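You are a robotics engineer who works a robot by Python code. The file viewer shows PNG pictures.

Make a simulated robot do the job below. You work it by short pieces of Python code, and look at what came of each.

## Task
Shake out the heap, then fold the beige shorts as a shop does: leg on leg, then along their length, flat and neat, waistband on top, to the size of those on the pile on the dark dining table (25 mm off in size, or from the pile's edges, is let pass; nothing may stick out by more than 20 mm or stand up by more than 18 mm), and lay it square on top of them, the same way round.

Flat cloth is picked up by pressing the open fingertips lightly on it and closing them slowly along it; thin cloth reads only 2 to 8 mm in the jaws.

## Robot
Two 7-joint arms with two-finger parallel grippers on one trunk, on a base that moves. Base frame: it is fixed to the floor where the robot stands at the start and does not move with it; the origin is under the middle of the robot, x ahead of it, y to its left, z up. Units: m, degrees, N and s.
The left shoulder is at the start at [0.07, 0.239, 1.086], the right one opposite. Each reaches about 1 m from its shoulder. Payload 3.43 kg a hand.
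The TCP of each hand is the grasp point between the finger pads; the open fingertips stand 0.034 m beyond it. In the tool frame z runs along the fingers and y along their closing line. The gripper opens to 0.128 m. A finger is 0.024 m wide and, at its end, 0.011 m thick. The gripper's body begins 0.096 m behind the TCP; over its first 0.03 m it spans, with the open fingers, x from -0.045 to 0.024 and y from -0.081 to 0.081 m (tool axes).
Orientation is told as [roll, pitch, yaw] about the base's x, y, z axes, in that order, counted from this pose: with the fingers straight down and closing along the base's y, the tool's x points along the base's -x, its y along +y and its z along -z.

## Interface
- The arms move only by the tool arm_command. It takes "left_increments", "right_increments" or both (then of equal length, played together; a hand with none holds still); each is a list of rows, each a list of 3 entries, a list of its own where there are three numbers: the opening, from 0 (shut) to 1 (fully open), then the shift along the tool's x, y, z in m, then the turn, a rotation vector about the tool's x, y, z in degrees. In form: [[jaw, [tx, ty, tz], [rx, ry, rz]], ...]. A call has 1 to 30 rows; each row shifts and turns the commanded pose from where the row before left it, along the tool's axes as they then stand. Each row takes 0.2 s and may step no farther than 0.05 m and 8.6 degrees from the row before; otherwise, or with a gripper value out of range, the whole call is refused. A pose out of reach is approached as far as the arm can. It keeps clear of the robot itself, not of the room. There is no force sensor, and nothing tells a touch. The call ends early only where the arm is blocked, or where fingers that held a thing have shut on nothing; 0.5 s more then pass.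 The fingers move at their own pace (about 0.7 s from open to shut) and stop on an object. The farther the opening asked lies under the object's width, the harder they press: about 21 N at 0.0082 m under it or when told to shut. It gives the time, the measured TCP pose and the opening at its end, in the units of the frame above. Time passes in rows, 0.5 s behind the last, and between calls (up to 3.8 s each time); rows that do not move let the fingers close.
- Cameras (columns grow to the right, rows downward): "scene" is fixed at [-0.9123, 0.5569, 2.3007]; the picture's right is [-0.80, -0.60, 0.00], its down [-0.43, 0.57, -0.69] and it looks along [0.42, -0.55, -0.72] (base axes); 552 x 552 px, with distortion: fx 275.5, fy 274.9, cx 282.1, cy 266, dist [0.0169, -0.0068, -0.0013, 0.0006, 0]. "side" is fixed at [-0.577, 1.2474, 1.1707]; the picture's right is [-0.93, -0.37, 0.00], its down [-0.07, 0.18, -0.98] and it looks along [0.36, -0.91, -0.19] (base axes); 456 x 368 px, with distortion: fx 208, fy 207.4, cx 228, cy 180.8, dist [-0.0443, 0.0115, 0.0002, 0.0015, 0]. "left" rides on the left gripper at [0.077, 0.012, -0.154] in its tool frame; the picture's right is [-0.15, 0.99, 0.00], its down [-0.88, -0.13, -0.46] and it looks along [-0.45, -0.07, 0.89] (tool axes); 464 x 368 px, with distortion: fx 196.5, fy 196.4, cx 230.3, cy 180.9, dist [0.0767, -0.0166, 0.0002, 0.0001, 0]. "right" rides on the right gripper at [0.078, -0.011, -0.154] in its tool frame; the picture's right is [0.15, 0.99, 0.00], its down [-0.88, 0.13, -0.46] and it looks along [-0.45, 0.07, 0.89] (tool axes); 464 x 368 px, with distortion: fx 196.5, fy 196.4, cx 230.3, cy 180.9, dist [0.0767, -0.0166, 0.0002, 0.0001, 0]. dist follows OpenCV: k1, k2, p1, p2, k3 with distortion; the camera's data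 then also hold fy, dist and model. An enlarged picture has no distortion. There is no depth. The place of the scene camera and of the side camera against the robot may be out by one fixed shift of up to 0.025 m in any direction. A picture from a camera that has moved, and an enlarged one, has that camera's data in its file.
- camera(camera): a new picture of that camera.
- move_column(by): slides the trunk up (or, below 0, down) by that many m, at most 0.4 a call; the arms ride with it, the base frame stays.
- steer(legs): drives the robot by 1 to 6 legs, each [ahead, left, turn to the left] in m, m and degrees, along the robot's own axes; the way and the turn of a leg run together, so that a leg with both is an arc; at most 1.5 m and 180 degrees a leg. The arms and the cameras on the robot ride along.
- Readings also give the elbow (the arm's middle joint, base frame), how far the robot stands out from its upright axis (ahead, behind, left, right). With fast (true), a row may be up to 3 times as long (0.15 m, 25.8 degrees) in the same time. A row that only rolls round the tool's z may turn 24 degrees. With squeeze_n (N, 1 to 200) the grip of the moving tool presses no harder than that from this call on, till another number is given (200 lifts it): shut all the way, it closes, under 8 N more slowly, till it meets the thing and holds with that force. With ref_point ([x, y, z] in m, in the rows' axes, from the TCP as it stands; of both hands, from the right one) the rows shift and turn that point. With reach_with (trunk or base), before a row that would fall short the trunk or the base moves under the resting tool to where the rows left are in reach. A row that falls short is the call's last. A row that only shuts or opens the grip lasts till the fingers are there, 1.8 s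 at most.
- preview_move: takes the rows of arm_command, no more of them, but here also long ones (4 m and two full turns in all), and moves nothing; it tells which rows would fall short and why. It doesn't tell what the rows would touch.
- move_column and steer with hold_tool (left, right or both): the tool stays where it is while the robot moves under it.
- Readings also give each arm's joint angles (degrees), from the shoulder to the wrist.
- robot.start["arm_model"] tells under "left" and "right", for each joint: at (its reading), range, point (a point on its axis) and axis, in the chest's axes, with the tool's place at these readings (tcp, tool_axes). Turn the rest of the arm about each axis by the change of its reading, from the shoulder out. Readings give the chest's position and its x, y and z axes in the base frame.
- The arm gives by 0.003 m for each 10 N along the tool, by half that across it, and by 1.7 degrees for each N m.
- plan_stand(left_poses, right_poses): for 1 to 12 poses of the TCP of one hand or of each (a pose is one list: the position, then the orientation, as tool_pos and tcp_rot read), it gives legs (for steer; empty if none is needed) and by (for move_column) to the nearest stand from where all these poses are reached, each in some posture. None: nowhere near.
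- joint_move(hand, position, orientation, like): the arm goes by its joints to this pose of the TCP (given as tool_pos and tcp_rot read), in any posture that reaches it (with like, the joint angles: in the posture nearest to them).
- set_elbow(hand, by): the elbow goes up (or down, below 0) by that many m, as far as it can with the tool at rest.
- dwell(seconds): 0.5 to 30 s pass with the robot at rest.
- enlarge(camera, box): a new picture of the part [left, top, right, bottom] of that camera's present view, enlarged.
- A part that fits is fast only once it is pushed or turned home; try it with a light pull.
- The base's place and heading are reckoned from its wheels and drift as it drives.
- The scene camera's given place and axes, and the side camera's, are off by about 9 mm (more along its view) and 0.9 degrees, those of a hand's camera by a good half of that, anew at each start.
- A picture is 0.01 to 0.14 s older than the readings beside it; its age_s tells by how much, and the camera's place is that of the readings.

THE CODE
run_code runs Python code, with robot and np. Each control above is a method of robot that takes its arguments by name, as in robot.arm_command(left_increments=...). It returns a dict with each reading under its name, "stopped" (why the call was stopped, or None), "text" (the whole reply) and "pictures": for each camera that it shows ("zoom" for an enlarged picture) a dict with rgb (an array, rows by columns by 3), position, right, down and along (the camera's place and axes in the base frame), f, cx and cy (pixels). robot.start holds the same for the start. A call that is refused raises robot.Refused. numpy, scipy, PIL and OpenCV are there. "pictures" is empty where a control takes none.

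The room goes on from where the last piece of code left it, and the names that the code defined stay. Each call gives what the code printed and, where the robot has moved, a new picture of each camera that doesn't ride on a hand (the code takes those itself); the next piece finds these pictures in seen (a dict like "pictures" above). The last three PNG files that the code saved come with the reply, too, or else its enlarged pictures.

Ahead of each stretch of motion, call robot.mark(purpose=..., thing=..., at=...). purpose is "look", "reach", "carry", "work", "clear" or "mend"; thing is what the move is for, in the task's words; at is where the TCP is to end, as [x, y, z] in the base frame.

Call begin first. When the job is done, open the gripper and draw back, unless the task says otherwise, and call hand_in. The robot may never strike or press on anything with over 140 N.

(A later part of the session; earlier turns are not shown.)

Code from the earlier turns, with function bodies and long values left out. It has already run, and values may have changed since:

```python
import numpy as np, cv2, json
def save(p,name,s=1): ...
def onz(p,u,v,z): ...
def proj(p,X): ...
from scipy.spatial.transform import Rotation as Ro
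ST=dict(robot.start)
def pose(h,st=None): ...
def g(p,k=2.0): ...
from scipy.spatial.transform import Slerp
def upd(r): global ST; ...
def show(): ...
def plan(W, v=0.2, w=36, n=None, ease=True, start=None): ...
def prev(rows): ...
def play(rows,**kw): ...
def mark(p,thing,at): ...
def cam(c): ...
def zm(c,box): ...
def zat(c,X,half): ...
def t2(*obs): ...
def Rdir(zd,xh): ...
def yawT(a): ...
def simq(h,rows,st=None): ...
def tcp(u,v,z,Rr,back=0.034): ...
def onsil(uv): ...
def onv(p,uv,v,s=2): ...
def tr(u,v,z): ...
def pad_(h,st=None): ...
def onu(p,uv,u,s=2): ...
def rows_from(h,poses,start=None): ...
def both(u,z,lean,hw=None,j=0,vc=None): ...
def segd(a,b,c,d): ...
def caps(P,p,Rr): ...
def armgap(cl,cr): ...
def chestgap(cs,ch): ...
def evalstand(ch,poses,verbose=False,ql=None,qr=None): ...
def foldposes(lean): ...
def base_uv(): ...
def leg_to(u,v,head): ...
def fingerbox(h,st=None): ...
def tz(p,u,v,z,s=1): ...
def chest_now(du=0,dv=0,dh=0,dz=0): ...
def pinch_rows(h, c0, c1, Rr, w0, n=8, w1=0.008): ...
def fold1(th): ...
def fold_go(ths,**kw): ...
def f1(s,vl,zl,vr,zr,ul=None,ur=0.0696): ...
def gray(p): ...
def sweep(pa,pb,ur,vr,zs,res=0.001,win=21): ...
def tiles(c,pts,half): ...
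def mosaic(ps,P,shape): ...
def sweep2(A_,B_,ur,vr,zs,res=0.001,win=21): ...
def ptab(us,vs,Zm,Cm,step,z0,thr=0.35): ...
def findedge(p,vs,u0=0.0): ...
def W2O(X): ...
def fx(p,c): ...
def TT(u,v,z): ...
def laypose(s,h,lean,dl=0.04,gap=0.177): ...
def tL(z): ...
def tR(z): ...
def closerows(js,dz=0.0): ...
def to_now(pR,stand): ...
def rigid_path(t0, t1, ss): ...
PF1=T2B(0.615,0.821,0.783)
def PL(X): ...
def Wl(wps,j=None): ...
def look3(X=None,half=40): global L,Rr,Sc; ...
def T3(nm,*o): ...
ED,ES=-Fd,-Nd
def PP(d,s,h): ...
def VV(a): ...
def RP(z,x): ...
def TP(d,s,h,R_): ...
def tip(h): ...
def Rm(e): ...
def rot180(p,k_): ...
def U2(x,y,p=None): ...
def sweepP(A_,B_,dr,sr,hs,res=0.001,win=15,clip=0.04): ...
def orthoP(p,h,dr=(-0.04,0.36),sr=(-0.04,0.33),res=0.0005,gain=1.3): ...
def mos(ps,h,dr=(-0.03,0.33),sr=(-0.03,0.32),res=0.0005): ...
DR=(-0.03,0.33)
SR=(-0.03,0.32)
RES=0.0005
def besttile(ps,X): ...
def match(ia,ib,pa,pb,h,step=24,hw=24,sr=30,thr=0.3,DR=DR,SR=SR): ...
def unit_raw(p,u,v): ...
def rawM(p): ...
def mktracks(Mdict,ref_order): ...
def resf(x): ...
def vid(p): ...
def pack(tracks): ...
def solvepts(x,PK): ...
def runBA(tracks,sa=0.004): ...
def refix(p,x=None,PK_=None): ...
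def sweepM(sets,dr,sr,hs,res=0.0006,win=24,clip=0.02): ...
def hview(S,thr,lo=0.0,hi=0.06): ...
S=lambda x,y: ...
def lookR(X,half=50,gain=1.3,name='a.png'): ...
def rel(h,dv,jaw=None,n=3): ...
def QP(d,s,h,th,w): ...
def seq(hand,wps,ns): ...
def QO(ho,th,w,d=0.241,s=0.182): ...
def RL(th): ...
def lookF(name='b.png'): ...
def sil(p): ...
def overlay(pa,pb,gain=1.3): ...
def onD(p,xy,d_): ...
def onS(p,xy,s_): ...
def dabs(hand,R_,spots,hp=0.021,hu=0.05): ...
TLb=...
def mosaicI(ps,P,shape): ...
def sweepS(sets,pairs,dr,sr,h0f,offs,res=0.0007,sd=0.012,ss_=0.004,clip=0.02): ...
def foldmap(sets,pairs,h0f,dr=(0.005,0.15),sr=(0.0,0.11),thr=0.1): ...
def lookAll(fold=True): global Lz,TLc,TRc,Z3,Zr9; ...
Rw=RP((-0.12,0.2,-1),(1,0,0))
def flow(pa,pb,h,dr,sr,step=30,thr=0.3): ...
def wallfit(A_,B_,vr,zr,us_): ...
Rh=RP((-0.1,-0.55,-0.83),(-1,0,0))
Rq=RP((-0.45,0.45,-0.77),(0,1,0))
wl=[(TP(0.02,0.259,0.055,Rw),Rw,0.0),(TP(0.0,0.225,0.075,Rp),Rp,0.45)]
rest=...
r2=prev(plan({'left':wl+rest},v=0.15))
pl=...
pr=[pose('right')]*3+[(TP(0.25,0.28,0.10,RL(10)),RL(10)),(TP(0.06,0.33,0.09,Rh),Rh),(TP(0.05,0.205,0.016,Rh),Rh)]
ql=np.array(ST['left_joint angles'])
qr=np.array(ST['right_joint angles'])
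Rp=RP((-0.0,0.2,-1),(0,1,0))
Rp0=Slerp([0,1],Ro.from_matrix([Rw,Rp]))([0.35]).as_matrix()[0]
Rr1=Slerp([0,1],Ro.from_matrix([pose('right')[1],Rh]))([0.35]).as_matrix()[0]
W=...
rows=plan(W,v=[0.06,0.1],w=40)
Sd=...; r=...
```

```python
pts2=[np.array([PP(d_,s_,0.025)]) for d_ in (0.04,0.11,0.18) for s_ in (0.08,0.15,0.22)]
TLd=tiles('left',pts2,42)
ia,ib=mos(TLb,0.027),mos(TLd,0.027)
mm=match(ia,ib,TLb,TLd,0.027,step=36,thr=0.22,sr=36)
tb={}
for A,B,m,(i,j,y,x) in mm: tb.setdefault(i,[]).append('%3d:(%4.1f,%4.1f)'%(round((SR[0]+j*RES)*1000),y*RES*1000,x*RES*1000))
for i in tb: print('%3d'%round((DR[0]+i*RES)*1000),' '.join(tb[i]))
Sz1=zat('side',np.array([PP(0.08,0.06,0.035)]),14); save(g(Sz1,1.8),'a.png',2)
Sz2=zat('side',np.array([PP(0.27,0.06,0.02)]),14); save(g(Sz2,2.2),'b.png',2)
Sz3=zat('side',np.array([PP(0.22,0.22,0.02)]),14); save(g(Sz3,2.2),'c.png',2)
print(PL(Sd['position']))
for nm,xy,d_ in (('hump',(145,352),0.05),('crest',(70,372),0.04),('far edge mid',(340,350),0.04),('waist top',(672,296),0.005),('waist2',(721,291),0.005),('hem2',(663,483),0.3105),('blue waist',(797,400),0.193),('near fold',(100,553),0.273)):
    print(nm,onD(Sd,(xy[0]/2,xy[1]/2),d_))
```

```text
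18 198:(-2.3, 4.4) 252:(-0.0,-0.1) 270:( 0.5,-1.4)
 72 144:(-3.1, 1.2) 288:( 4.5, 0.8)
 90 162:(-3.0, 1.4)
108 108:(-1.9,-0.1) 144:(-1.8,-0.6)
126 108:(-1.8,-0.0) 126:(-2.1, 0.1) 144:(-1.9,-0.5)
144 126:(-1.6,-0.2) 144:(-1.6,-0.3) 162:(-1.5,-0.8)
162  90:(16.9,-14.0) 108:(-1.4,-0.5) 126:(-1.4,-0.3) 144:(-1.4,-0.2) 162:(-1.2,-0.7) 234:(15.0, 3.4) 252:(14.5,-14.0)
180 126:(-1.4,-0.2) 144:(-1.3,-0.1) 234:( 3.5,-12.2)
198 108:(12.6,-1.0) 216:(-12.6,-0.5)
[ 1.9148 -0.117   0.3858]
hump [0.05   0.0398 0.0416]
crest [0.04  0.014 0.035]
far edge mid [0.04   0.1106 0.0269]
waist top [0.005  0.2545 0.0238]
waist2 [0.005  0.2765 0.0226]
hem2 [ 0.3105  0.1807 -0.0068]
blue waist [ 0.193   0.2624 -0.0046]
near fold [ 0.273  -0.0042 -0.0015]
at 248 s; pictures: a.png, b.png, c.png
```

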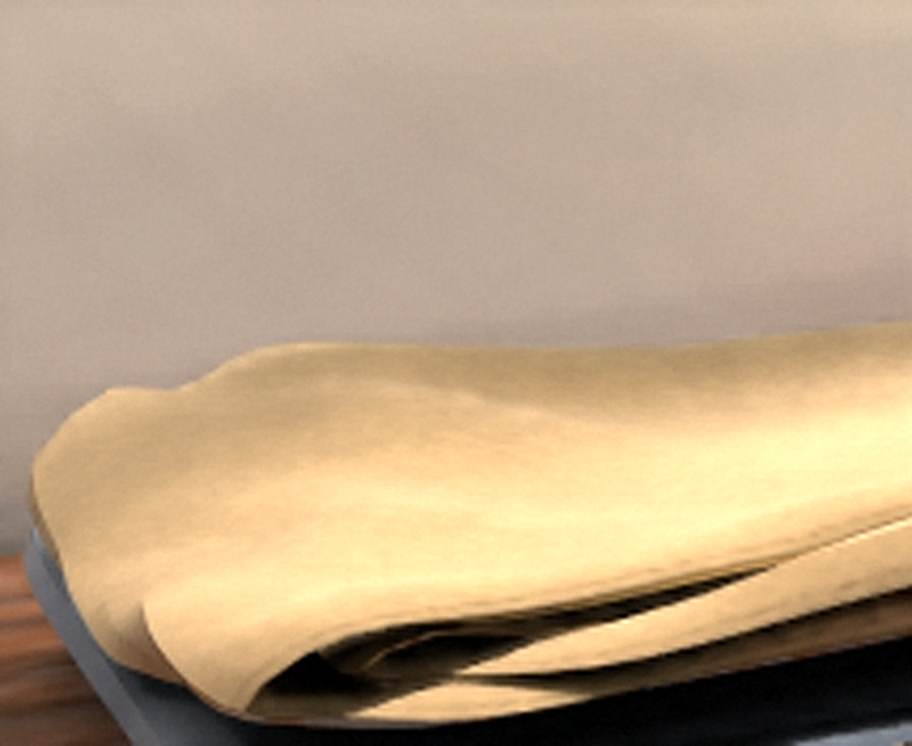

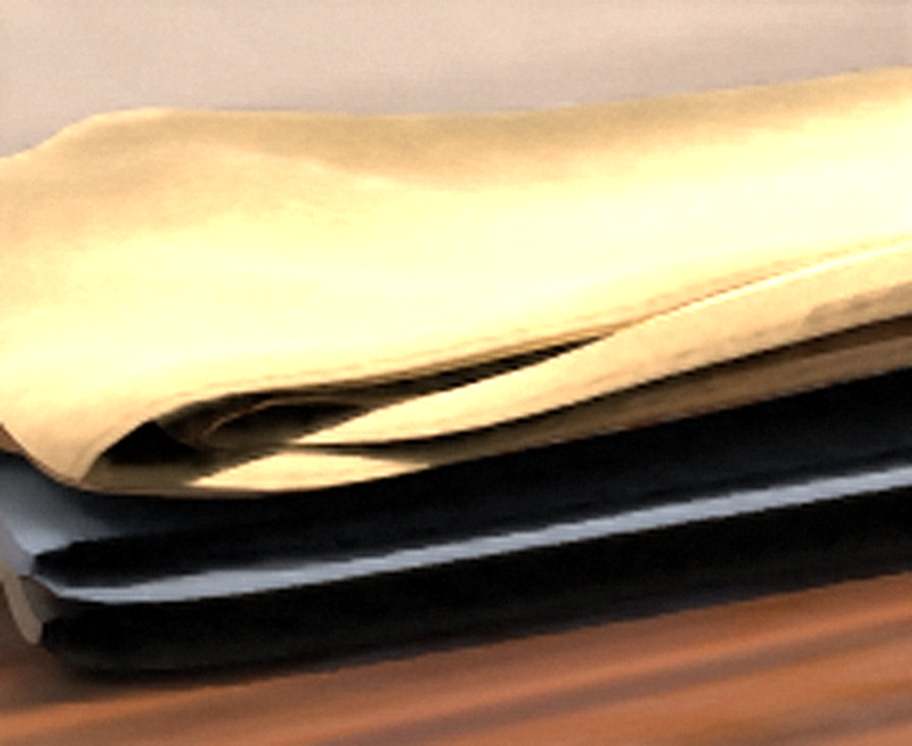

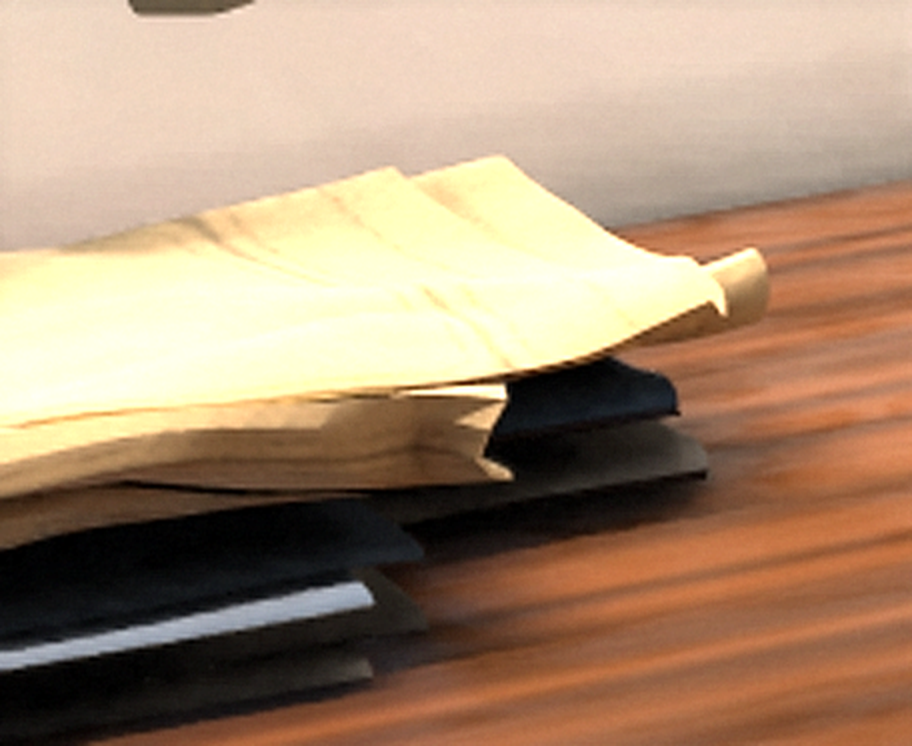

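```python
PF1=PF1-0.0014*ED
Rh=RP((-0.12,-0.6,-0.8),(-1,0,0))
Rr2=Slerp([0,1],Ro.from_matrix([pose('right')[1],Rh]))([0.6]).as_matrix()[0]
Rp1=Slerp([0,1],Ro.from_matrix([pose('left')[1],Rp]))([0.7]).as_matrix()[0]
W={'left':[(TP(0.003,0.232,0.075,Rp1),Rp1,0.4),(TP(-0.002,0.235,0.055,Rp),Rp,0.45)],'right':[(TP(0.16,0.43,0.10,Rr2),Rr2,0.3),(TP(0.11,0.40,0.07,Rh),Rh,0.3)]}
rows=plan(W,v=0.12,w=40); r=prev(rows)
if 'every row is in reach' in r['text']:
    r=play(rows); show(); print(tip('left'),tip('right'))
    Lz=zm('left',[100,20,400,270]); save(rot180(Lz,1.6),'a.png',2)
    Rz_=zat('right',np.array([PP(0.06,0.22,0.02)]),90); save(g(Rz_,1.4),'b.png',2)
    save(orthoP(Lz,0.025,gain=1.5),'c.png')
```

```text
10 rows; every row is in reach
left uvz [0.5906 0.5932 0.8714] xyz [1.1486, 0.3191, 0.8714] [-0.3, 11.3, 71.1] w 0.0571 q [76.8, 25.7, -96.0, 72.9, -91.4, 66.1, -38.6]
right uvz [0.4512 0.4176 0.8806] xyz [0.9765, 0.1754, 0.8806] [-37.3, 5.6, 156.9] w 0.0389 q [57.3, 38.1, -75.4, 96.8, -95.8, 53.8, 46.4]
t 251.1 base [0.4513, 0.4851, -23.7] chest [0.4558, 0.4844, 1.2901] stopped None
[-0.0026  0.2357  0.0551] [0.1101 0.4002 0.0707]
at 251 s; pictures: scene, side, a.png, b.png, c.png
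```

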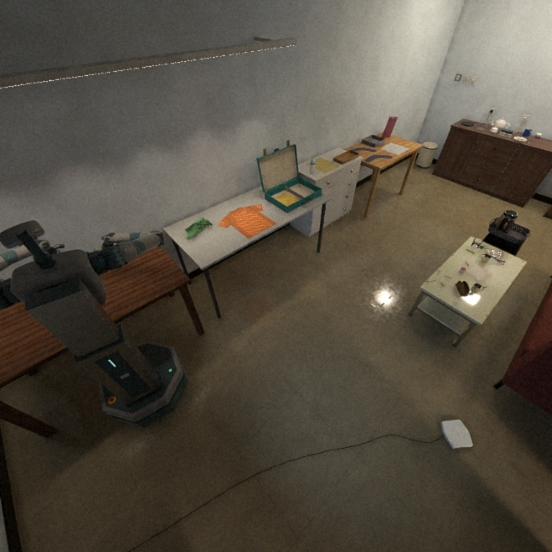

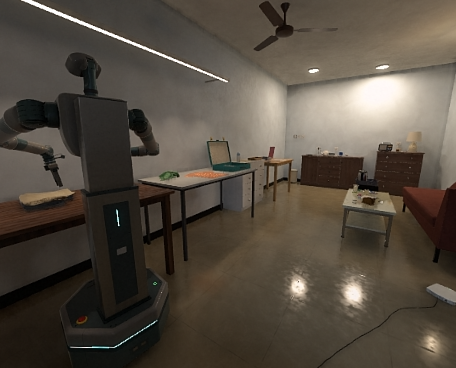

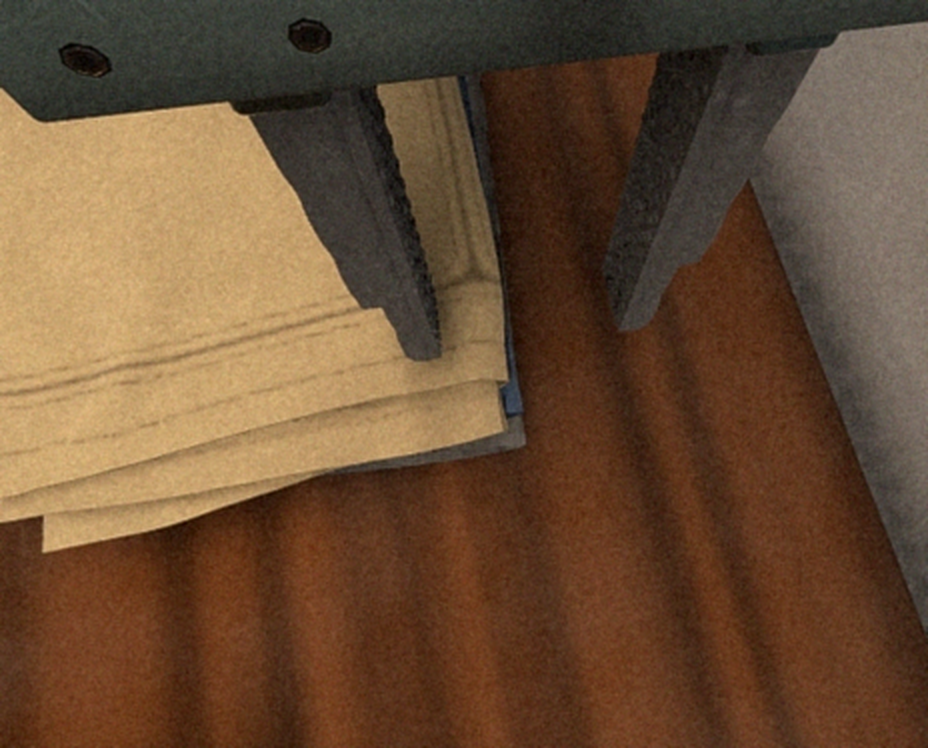

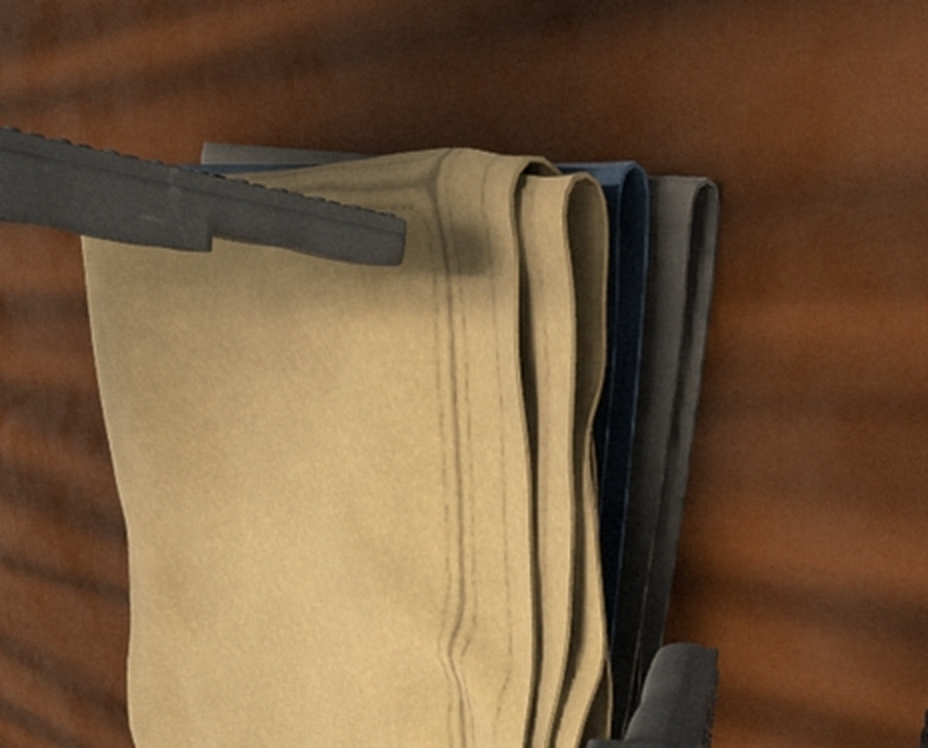

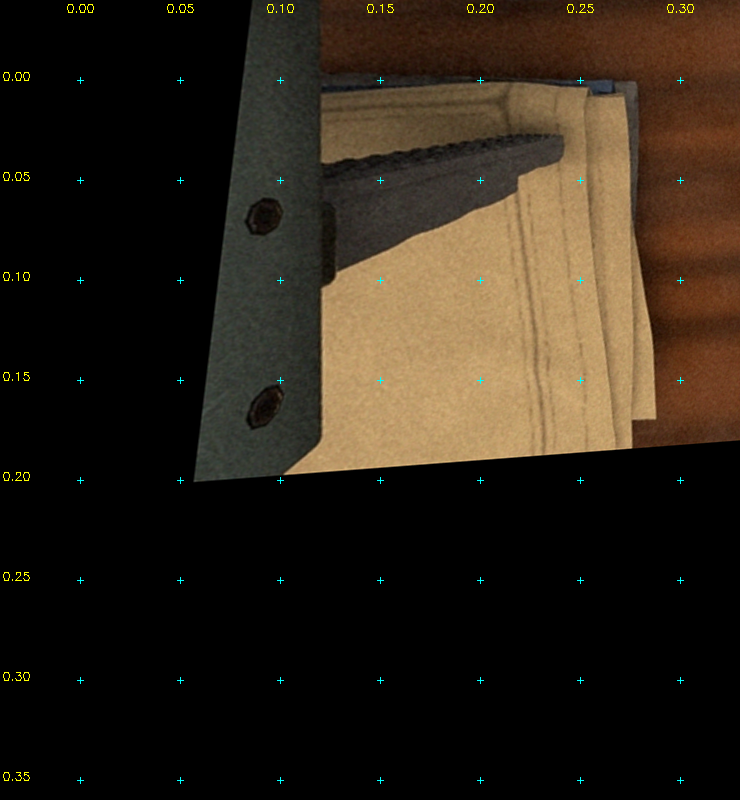

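```python
def QL_(dpad,w,h=0.018,s=0.236,R_=None):
    R_=Rp if R_ is None else R_
    return (TP(dpad-w/2,s,h,R_),R_,w/0.128)
wps=[QL_(0.031,0.05,0.036),QL_(0.031,0.05),QL_(0.031,0.008)]; wps.append((wps[-1][0],wps[-1][1],0.0))
rows=seq('left',wps,[2,2,6,1]); r=prev(rows)
if 'every row is in reach' in r['text']:
    mark('reach','beige shorts',wps[-1][0])
    r=play(rows); show(); print(tip('left'))
    Lz=zm('left',[100,20,400,270]); save(rot180(Lz,1.6),'a.png',2)
    Rz_=zat('right',np.array([PP(0.04,0.24,0.02)]),60); save(g(Rz_,1.5),'b.png',2)
```

```text
11 rows; every row is in reach
left uvz [0.5618 0.5963 0.8353] xyz [1.1211, 0.328, 0.8353] [0.3, 11.4, 71.3] w 0.0075 q [73.8, 26.9, -97.2, 76.6, -94.2, 63.3, -35.3]
right uvz [0.4511 0.4175 0.8806] xyz [0.9764, 0.1753, 0.8806] [-37.3, 5.6, 156.9] w 0.0389 q [57.3, 38.1, -75.4, 96.8, -95.8, 53.8, 46.4]
t 258.5 base [0.4513, 0.4851, -23.7] chest [0.4557, 0.4845, 1.2901] stopped None
[0.0267 0.2362 0.019 ]
at 259 s; pictures: scene, side, a.png, b.png
```

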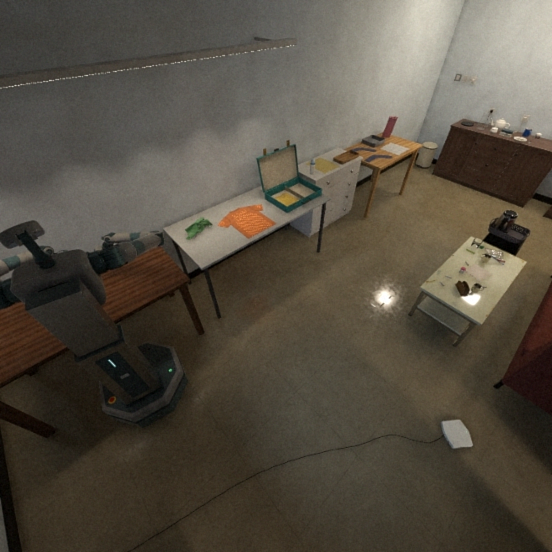

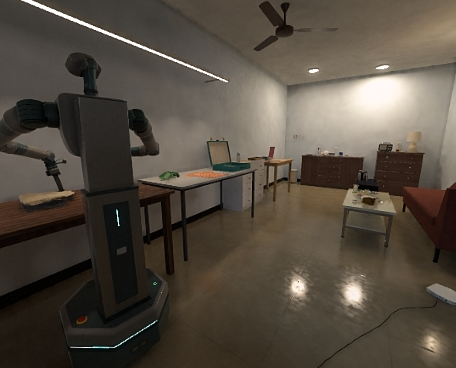

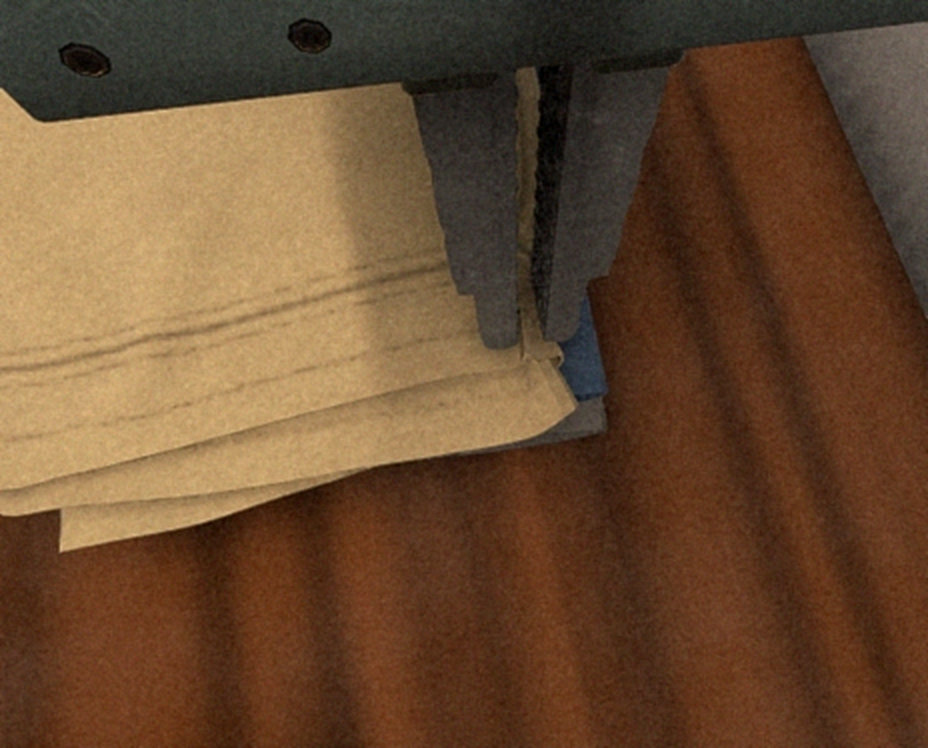

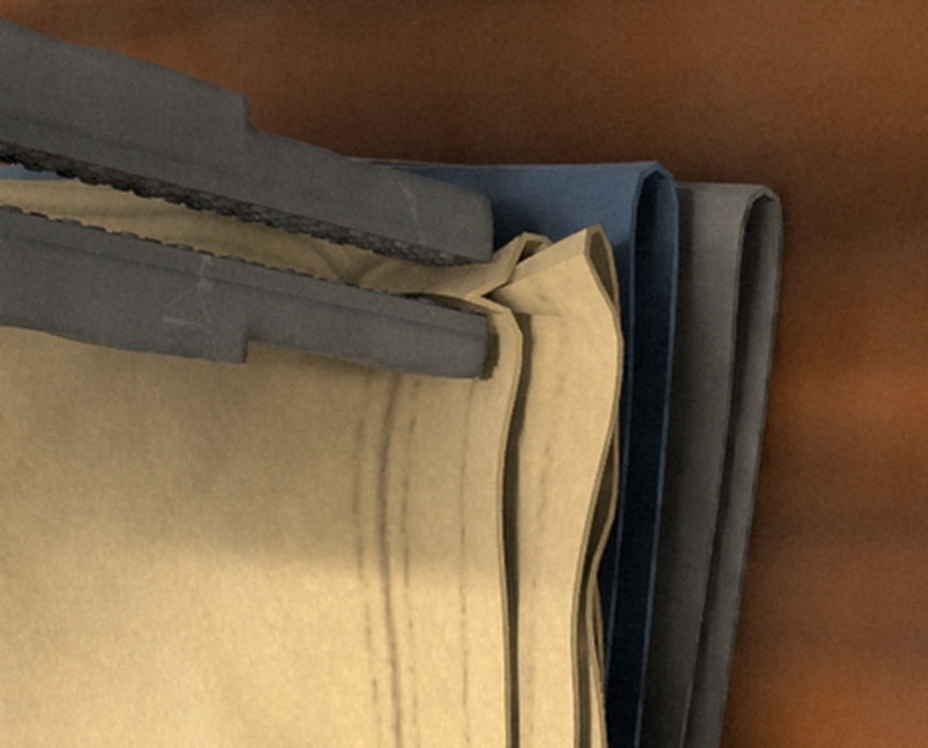

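```python
HA=PP(0.01,0.06,0.03); HB=PP(0.215,0.265,0.025); hax=(HB-HA)/np.linalg.norm(HB-HA)
P0=PP(*tip('left')); foot=HA+hax*((P0-HA)@hax)
sg=1 if np.cross(hax,P0-foot)[2]>0 else -1
def flap(phi,k_=0.97,kr=0.5):
    Q=Ro.from_rotvec(sg*hax*np.radians(phi)).as_matrix(); Q2=Ro.from_rotvec(sg*hax*np.radians(phi*kr)).as_matrix()
    R_=Q2@Rp; X=foot+(1+(k_-1)*min(1,phi/30))*Q@(P0-foot); return (X-0.034*R_[:,2],R_,0.0)
wl=[flap(p_) for p_ in (20,45,70,90)]
print([PL(w[0]+0.034*w[1][:,2]) for w in wl],PL(PF1+wl[-1][1][:,2]))
rows=plan({'left':wl},v=0.1,w=35); r=prev(rows)
if 'every row is in reach' in r['text']:
    mark('work','beige shorts',wl[-1][0])
    r=play(rows); show(); print(tip('left'))
    Lz=zm('left',[100,0,420,260]); save(rot180(Lz,1.6),'a.png',2)
    Rz_=zat('right',np.array([PP(0.07,0.18,0.03)]),75); save(g(Rz_,1.6),'b.png',2)
    Sd=zat('side',np.array([PP(0.15,0.14,0.06)]),32); save(g(Sd,2.0),'c.png',2)
```

```text
[array([0.0314, 0.2324, 0.0575]), array([0.0485, 0.2163, 0.0991]), array([0.0757, 0.1898, 0.1276]), array([0.102 , 0.1638, 0.137 ])] [-0.4556  0.6611 -0.5961]
10 rows; every row is in reach
left uvz [0.4814 0.6949 0.9391] xyz [1.0623, 0.4408, 0.9391] [-40.0, 38.7, 52.6] w 0.0043 q [58.8, 63.5, -86.5, 119.2, -131.1, 23.5, -18.8]
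right uvz [0.4514 0.418  0.8799] xyz [0.9768, 0.1758, 0.8799] [-37.3, 5.6, 156.9] w 0.0389 q [57.2, 38.0, -75.4, 96.5, -95.7, 53.7, 46.1]
t 261.4 base [0.4513, 0.485, -23.7] chest [0.4552, 0.486, 1.2905] stopped None
[0.1029 0.164  0.1358]
at 261 s; pictures: scene, side, a.png, b.png, c.png
```

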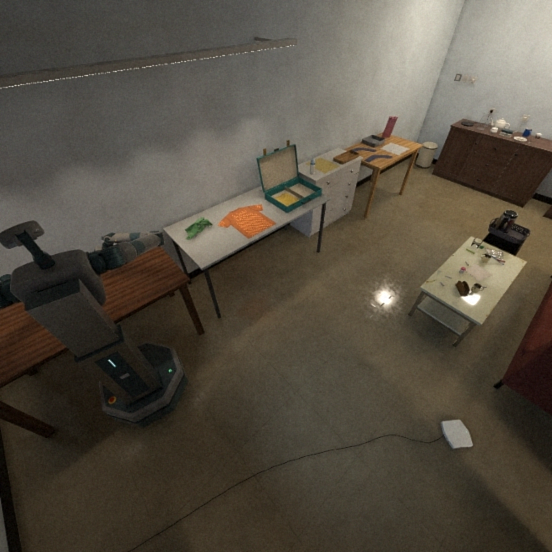

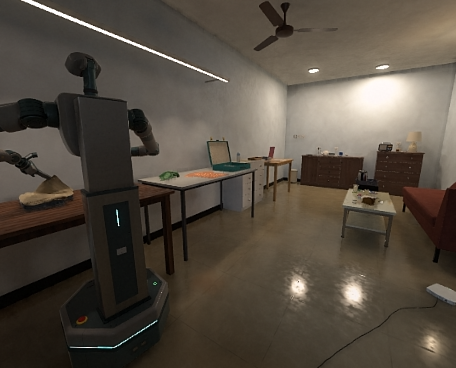

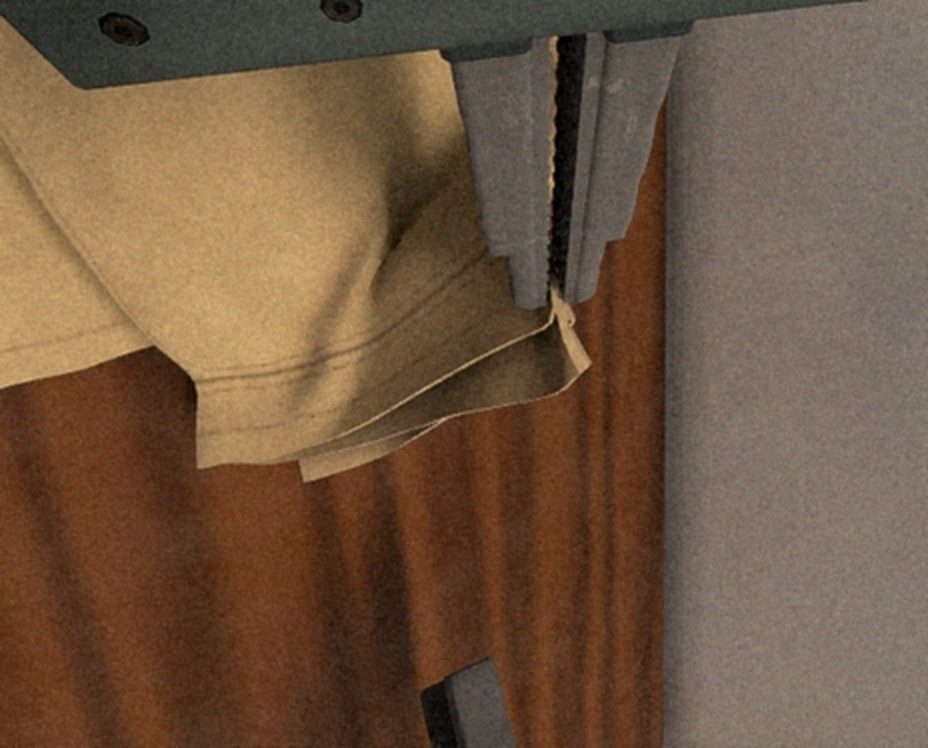

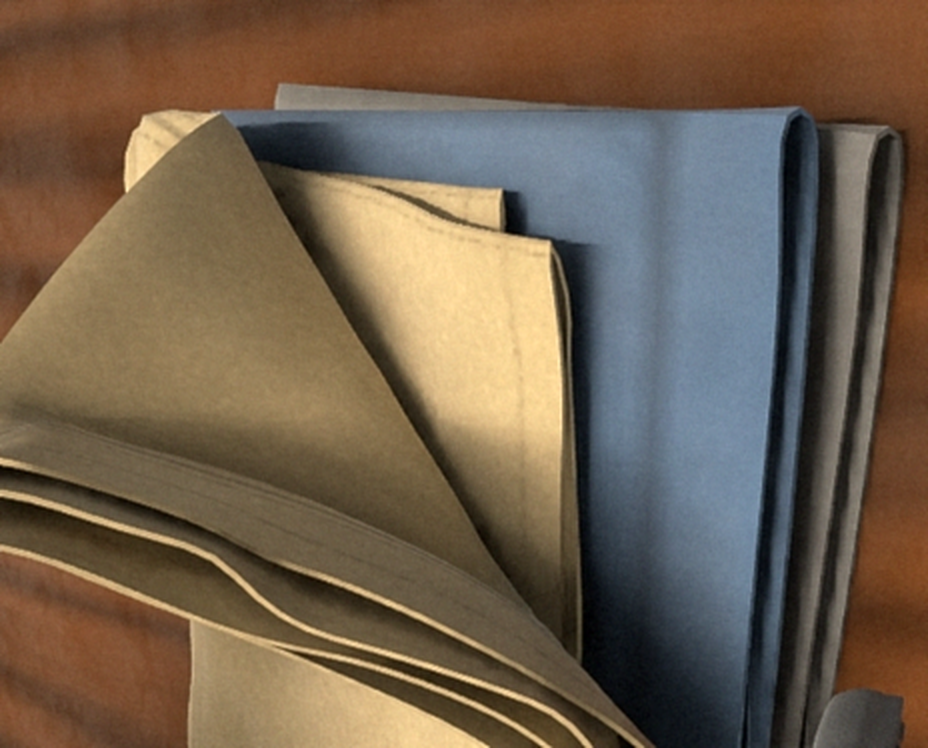

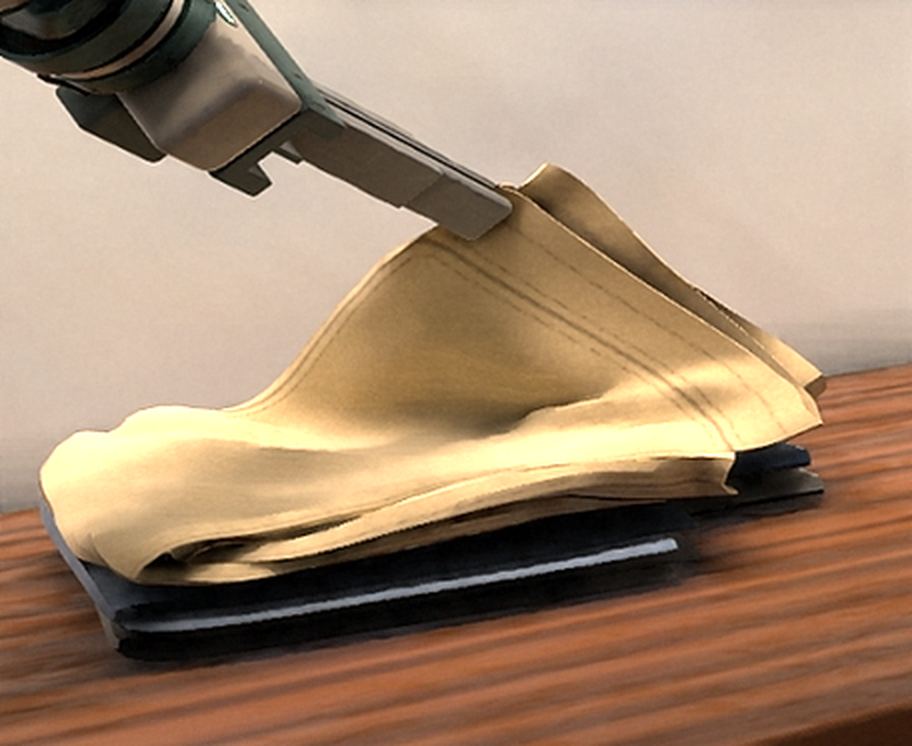

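```python
for nm,xy in dict(upper=(550,240),upperb=(570,290),lower=(503,190),lowerb=(505,228),up_ins1=(450,222),up_ins2=(400,196),up_ins3=(330,175),lo_ins=(400,180),hemmid=(562,520),hemmidb=(580,540),hemend=(562,630),crotch=(222,113)).items():
    print(nm,[PL(onz(Rz_,xy[0]/2,xy[1]/2,0.783+h_)) for h_ in (0.012,0.018,0.025)])
Rz2=zat('right',np.array([PP(0.035,0.13,0.02)]),32); save(g(Rz2,1.6),'a.png',2)
Rz3=zat('right',np.array([PP(0.02,0.04,0.025)]),22); save(g(Rz3,1.6),'b.png',2)
save(orthoP(Rz_,0.016,gain=1.6),'c.png')
```

```text
upper [array([0.0346, 0.193 , 0.012 ]), array([0.0351, 0.2015, 0.018 ]), array([0.0357, 0.2115, 0.025 ])]
upperb [array([0.0458, 0.2018, 0.012 ]), array([0.046 , 0.2101, 0.018 ]), array([0.0463, 0.2198, 0.025 ])]
lower [array([0.0238, 0.1723, 0.012 ]), array([0.0246, 0.1814, 0.018 ]), array([0.0256, 0.192 , 0.025 ])]
lowerb [array([0.0329, 0.1734, 0.012 ]), array([0.0334, 0.1825, 0.018 ]), array([0.0341, 0.1931, 0.025 ])]
up_ins1 [array([0.0328, 0.1479, 0.012 ]), array([0.0333, 0.1577, 0.018 ]), array([0.034, 0.169, 0.025])]
up_ins2 [array([0.0274, 0.1231, 0.012 ]), array([0.0281, 0.1335, 0.018 ]), array([0.0289, 0.1457, 0.025 ])]
up_ins3 [array([0.0233, 0.0853, 0.012 ]), array([0.0241, 0.0967, 0.018 ]), array([0.0251, 0.1101, 0.025 ])]
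lo_ins [array([0.0233, 0.1232, 0.012 ]), array([0.0241, 0.1336, 0.018 ]), array([0.025 , 0.1458, 0.025 ])]
hemmid [array([0.104 , 0.2011, 0.012 ]), array([0.1026, 0.2094, 0.018 ]), array([0.101 , 0.2191, 0.025 ])]
hemmidb [array([0.1079, 0.2092, 0.012 ]), array([0.1064, 0.2173, 0.018 ]), array([0.1047, 0.2267, 0.025 ])]
hemend [array([0.1341, 0.2025, 0.012 ]), array([0.1319, 0.2108, 0.018 ]), array([0.1293, 0.2204, 0.025 ])]
crotch [array([0.0077, 0.0201, 0.012 ]), array([0.009 , 0.0333, 0.018 ]), array([0.0104, 0.0488, 0.025 ])]
at 261 s; pictures: a.png, b.png, c.png
```

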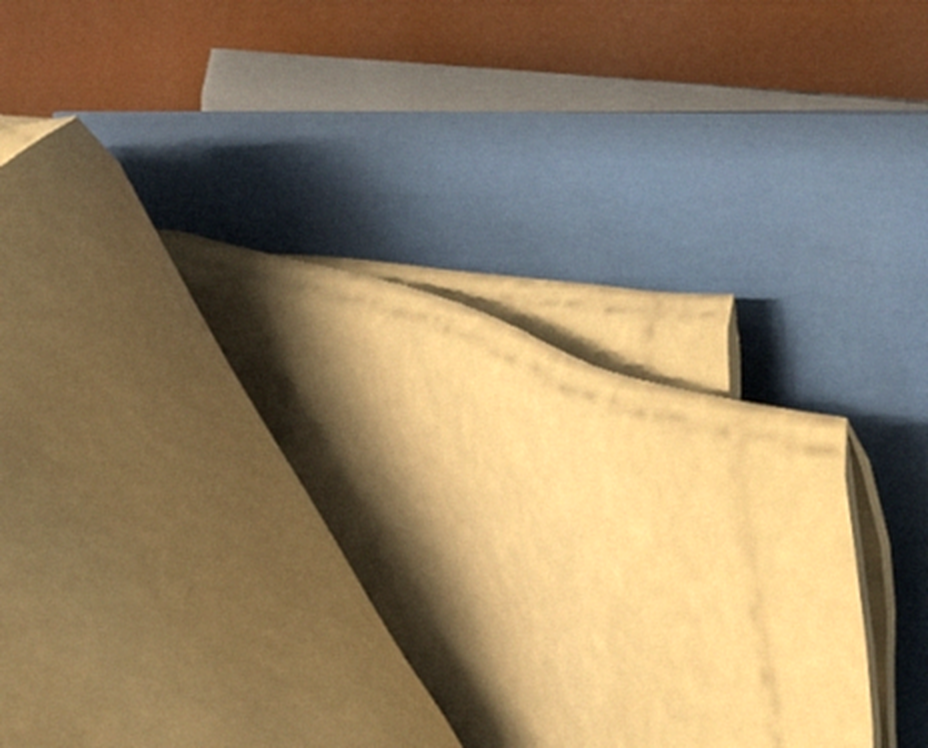

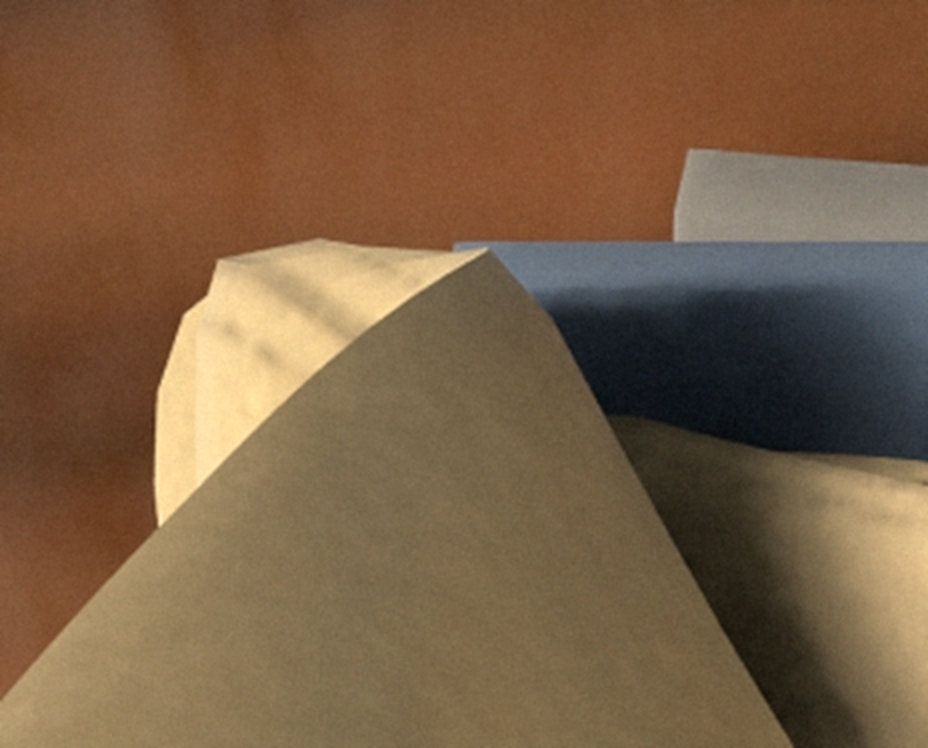

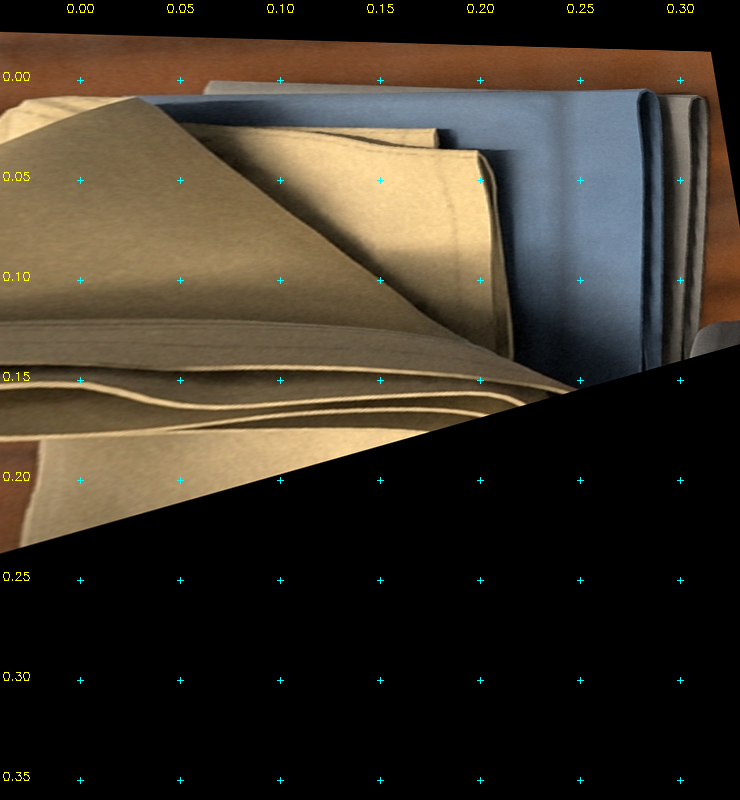

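```python
def sidesil(show_=None,half=16):
    p=zat('side',np.array([PP(0.05,0.06,0.04)]),half)
    a=cv2.GaussianBlur(p['rgb'].astype(np.float32),(0,0),1.0); q=(a[...,0]-a[...,2])/(a.sum(2)+1)
    out=[]
    for s_ in (0.005,0.015,0.025,0.035,0.045,0.055,0.065,0.08,0.1):
        hh=np.arange(0.075,0.02,-0.0002); uv=proj(p,np.array([PP(0.05,s_,h_) for h_ in hh])).astype(np.float32)
        v=cv2.remap(q,uv[:,:1].copy(),uv[:,1:].copy(),cv2.INTER_LINEAR)[:,0]
        lo=np.median(v[:15]); i=np.argmax(v>lo+0.035); out.append(round((hh[i]+0.003)*1000,1))
    if show_: save(g(p,1.8),show_,2)
    return out
print('lifted',sidesil())
wr=[(TP(0.065,0.25,0.06,Rh),Rh,0.0),(TP(0.052,0.184,0.034,Rh),Rh,0.0),(TP(0.052,0.182,0.0165,Rh),Rh,0.0)]
rows=plan({'right':wr},v=[0.12,0.08,0.03]); r=prev(rows)
if 'every row is in reach' in r['text']:
    mark('work','beige shorts',TP(0.052,0.194,0.0165,Rh))
    r=play(rows); print(tip('right'),r['stopped'],'pressed',sidesil())
    Ra0=zat('right',np.array([PP(0.05,0.16,0.015)]),80)
    r=play(rel('right',(0,0.012,0),n=3)); print(tip('right'),r['stopped'],'pulled',sidesil('c.png'))
    Ra1=zat('right',np.array([PP(0.05,0.16,0.015)]),80)
    save(g(Ra0,1.7),'a.png',2); save(g(Ra1,1.7),'b.png',2)
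```

```text
lifted [np.float64(37.2), np.float64(41.0), np.float64(40.8), np.float64(47.6), np.float64(47.8), np.float64(44.4), np.float64(43.0), np.float64(50.6), np.float64(74.0)]
15 rows; every row is in reach
[0.0527 0.1816 0.018 ] None pressed [np.float64(37.2), np.float64(41.0), np.float64(41.0), np.float64(47.8), np.float64(47.8), np.float64(44.4), np.float64(43.2), np.float64(50.6), np.float64(74.4)]
[0.0524 0.1913 0.0182] None pulled [np.float64(37.0), np.float64(41.6), np.float64(41.2), np.float64(48.6), np.float64(48.6), np.float64(45.2), np.float64(43.4), np.float64(50.2), np.float64(73.8)]
at 266 s; pictures: scene, side, c.png, a.png, b.png
```

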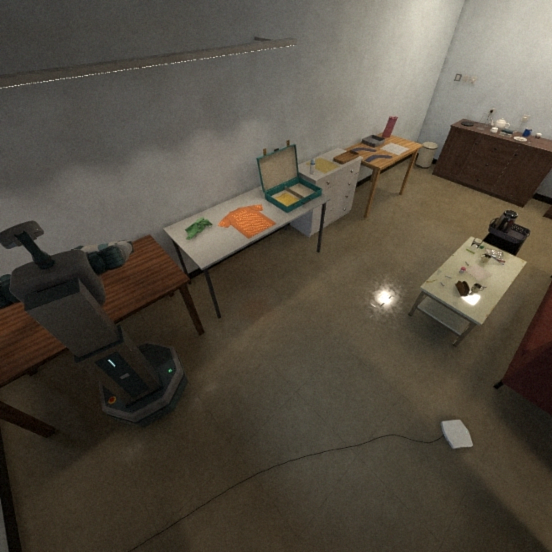

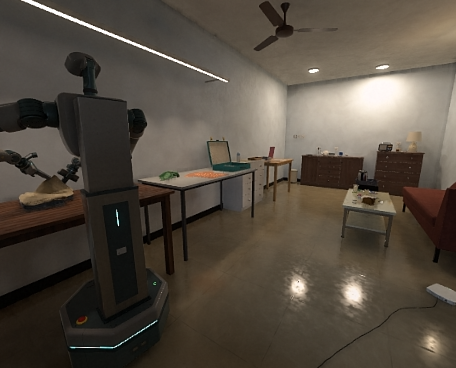

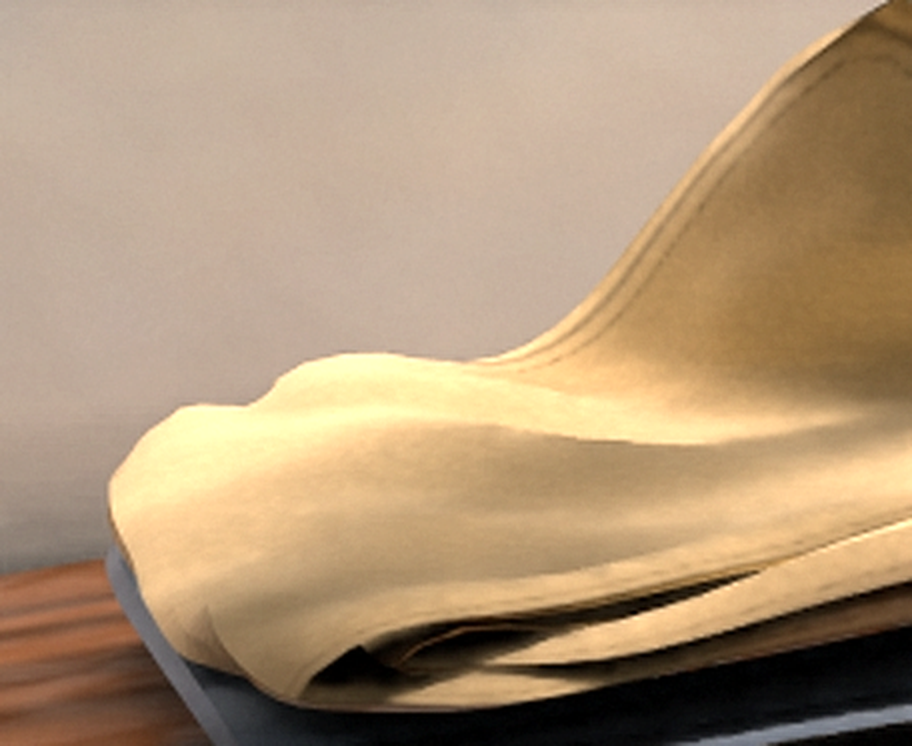

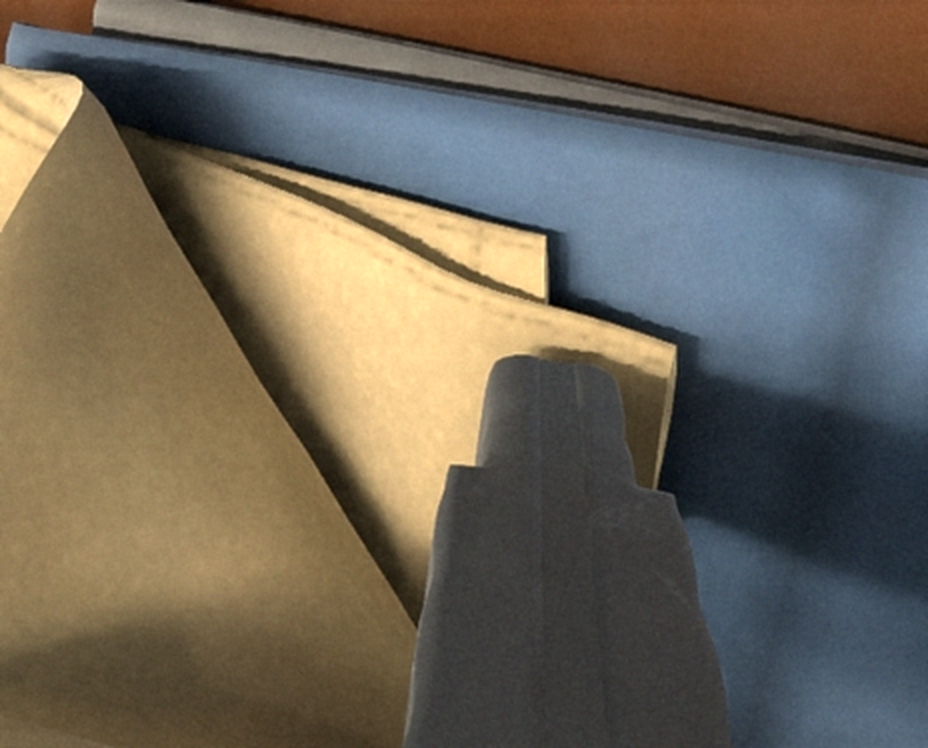

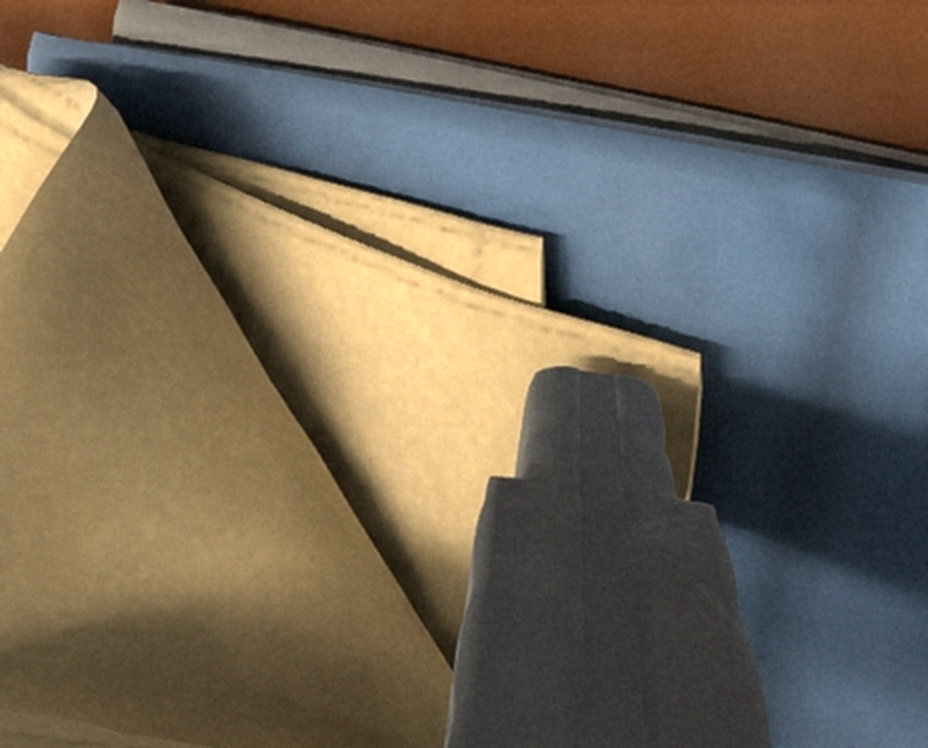

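```python
r=play(rel('right',(0,-0.022,0.0003),n=5)); print(tip('right'),r['stopped'],[float(x) for x in sidesil('c.png')])
Ra2=zat('right',np.array([PP(0.05,0.16,0.015)]),80); save(g(Ra2,1.7),'a.png',2)
```

```text
[0.0526 0.1733 0.0179] None [37.2, 41.2, 41.4, 48.6, 48.4, 45.0, 43.6, 50.8, 74.4]
at 267 s; pictures: scene, side, c.png, a.png
```

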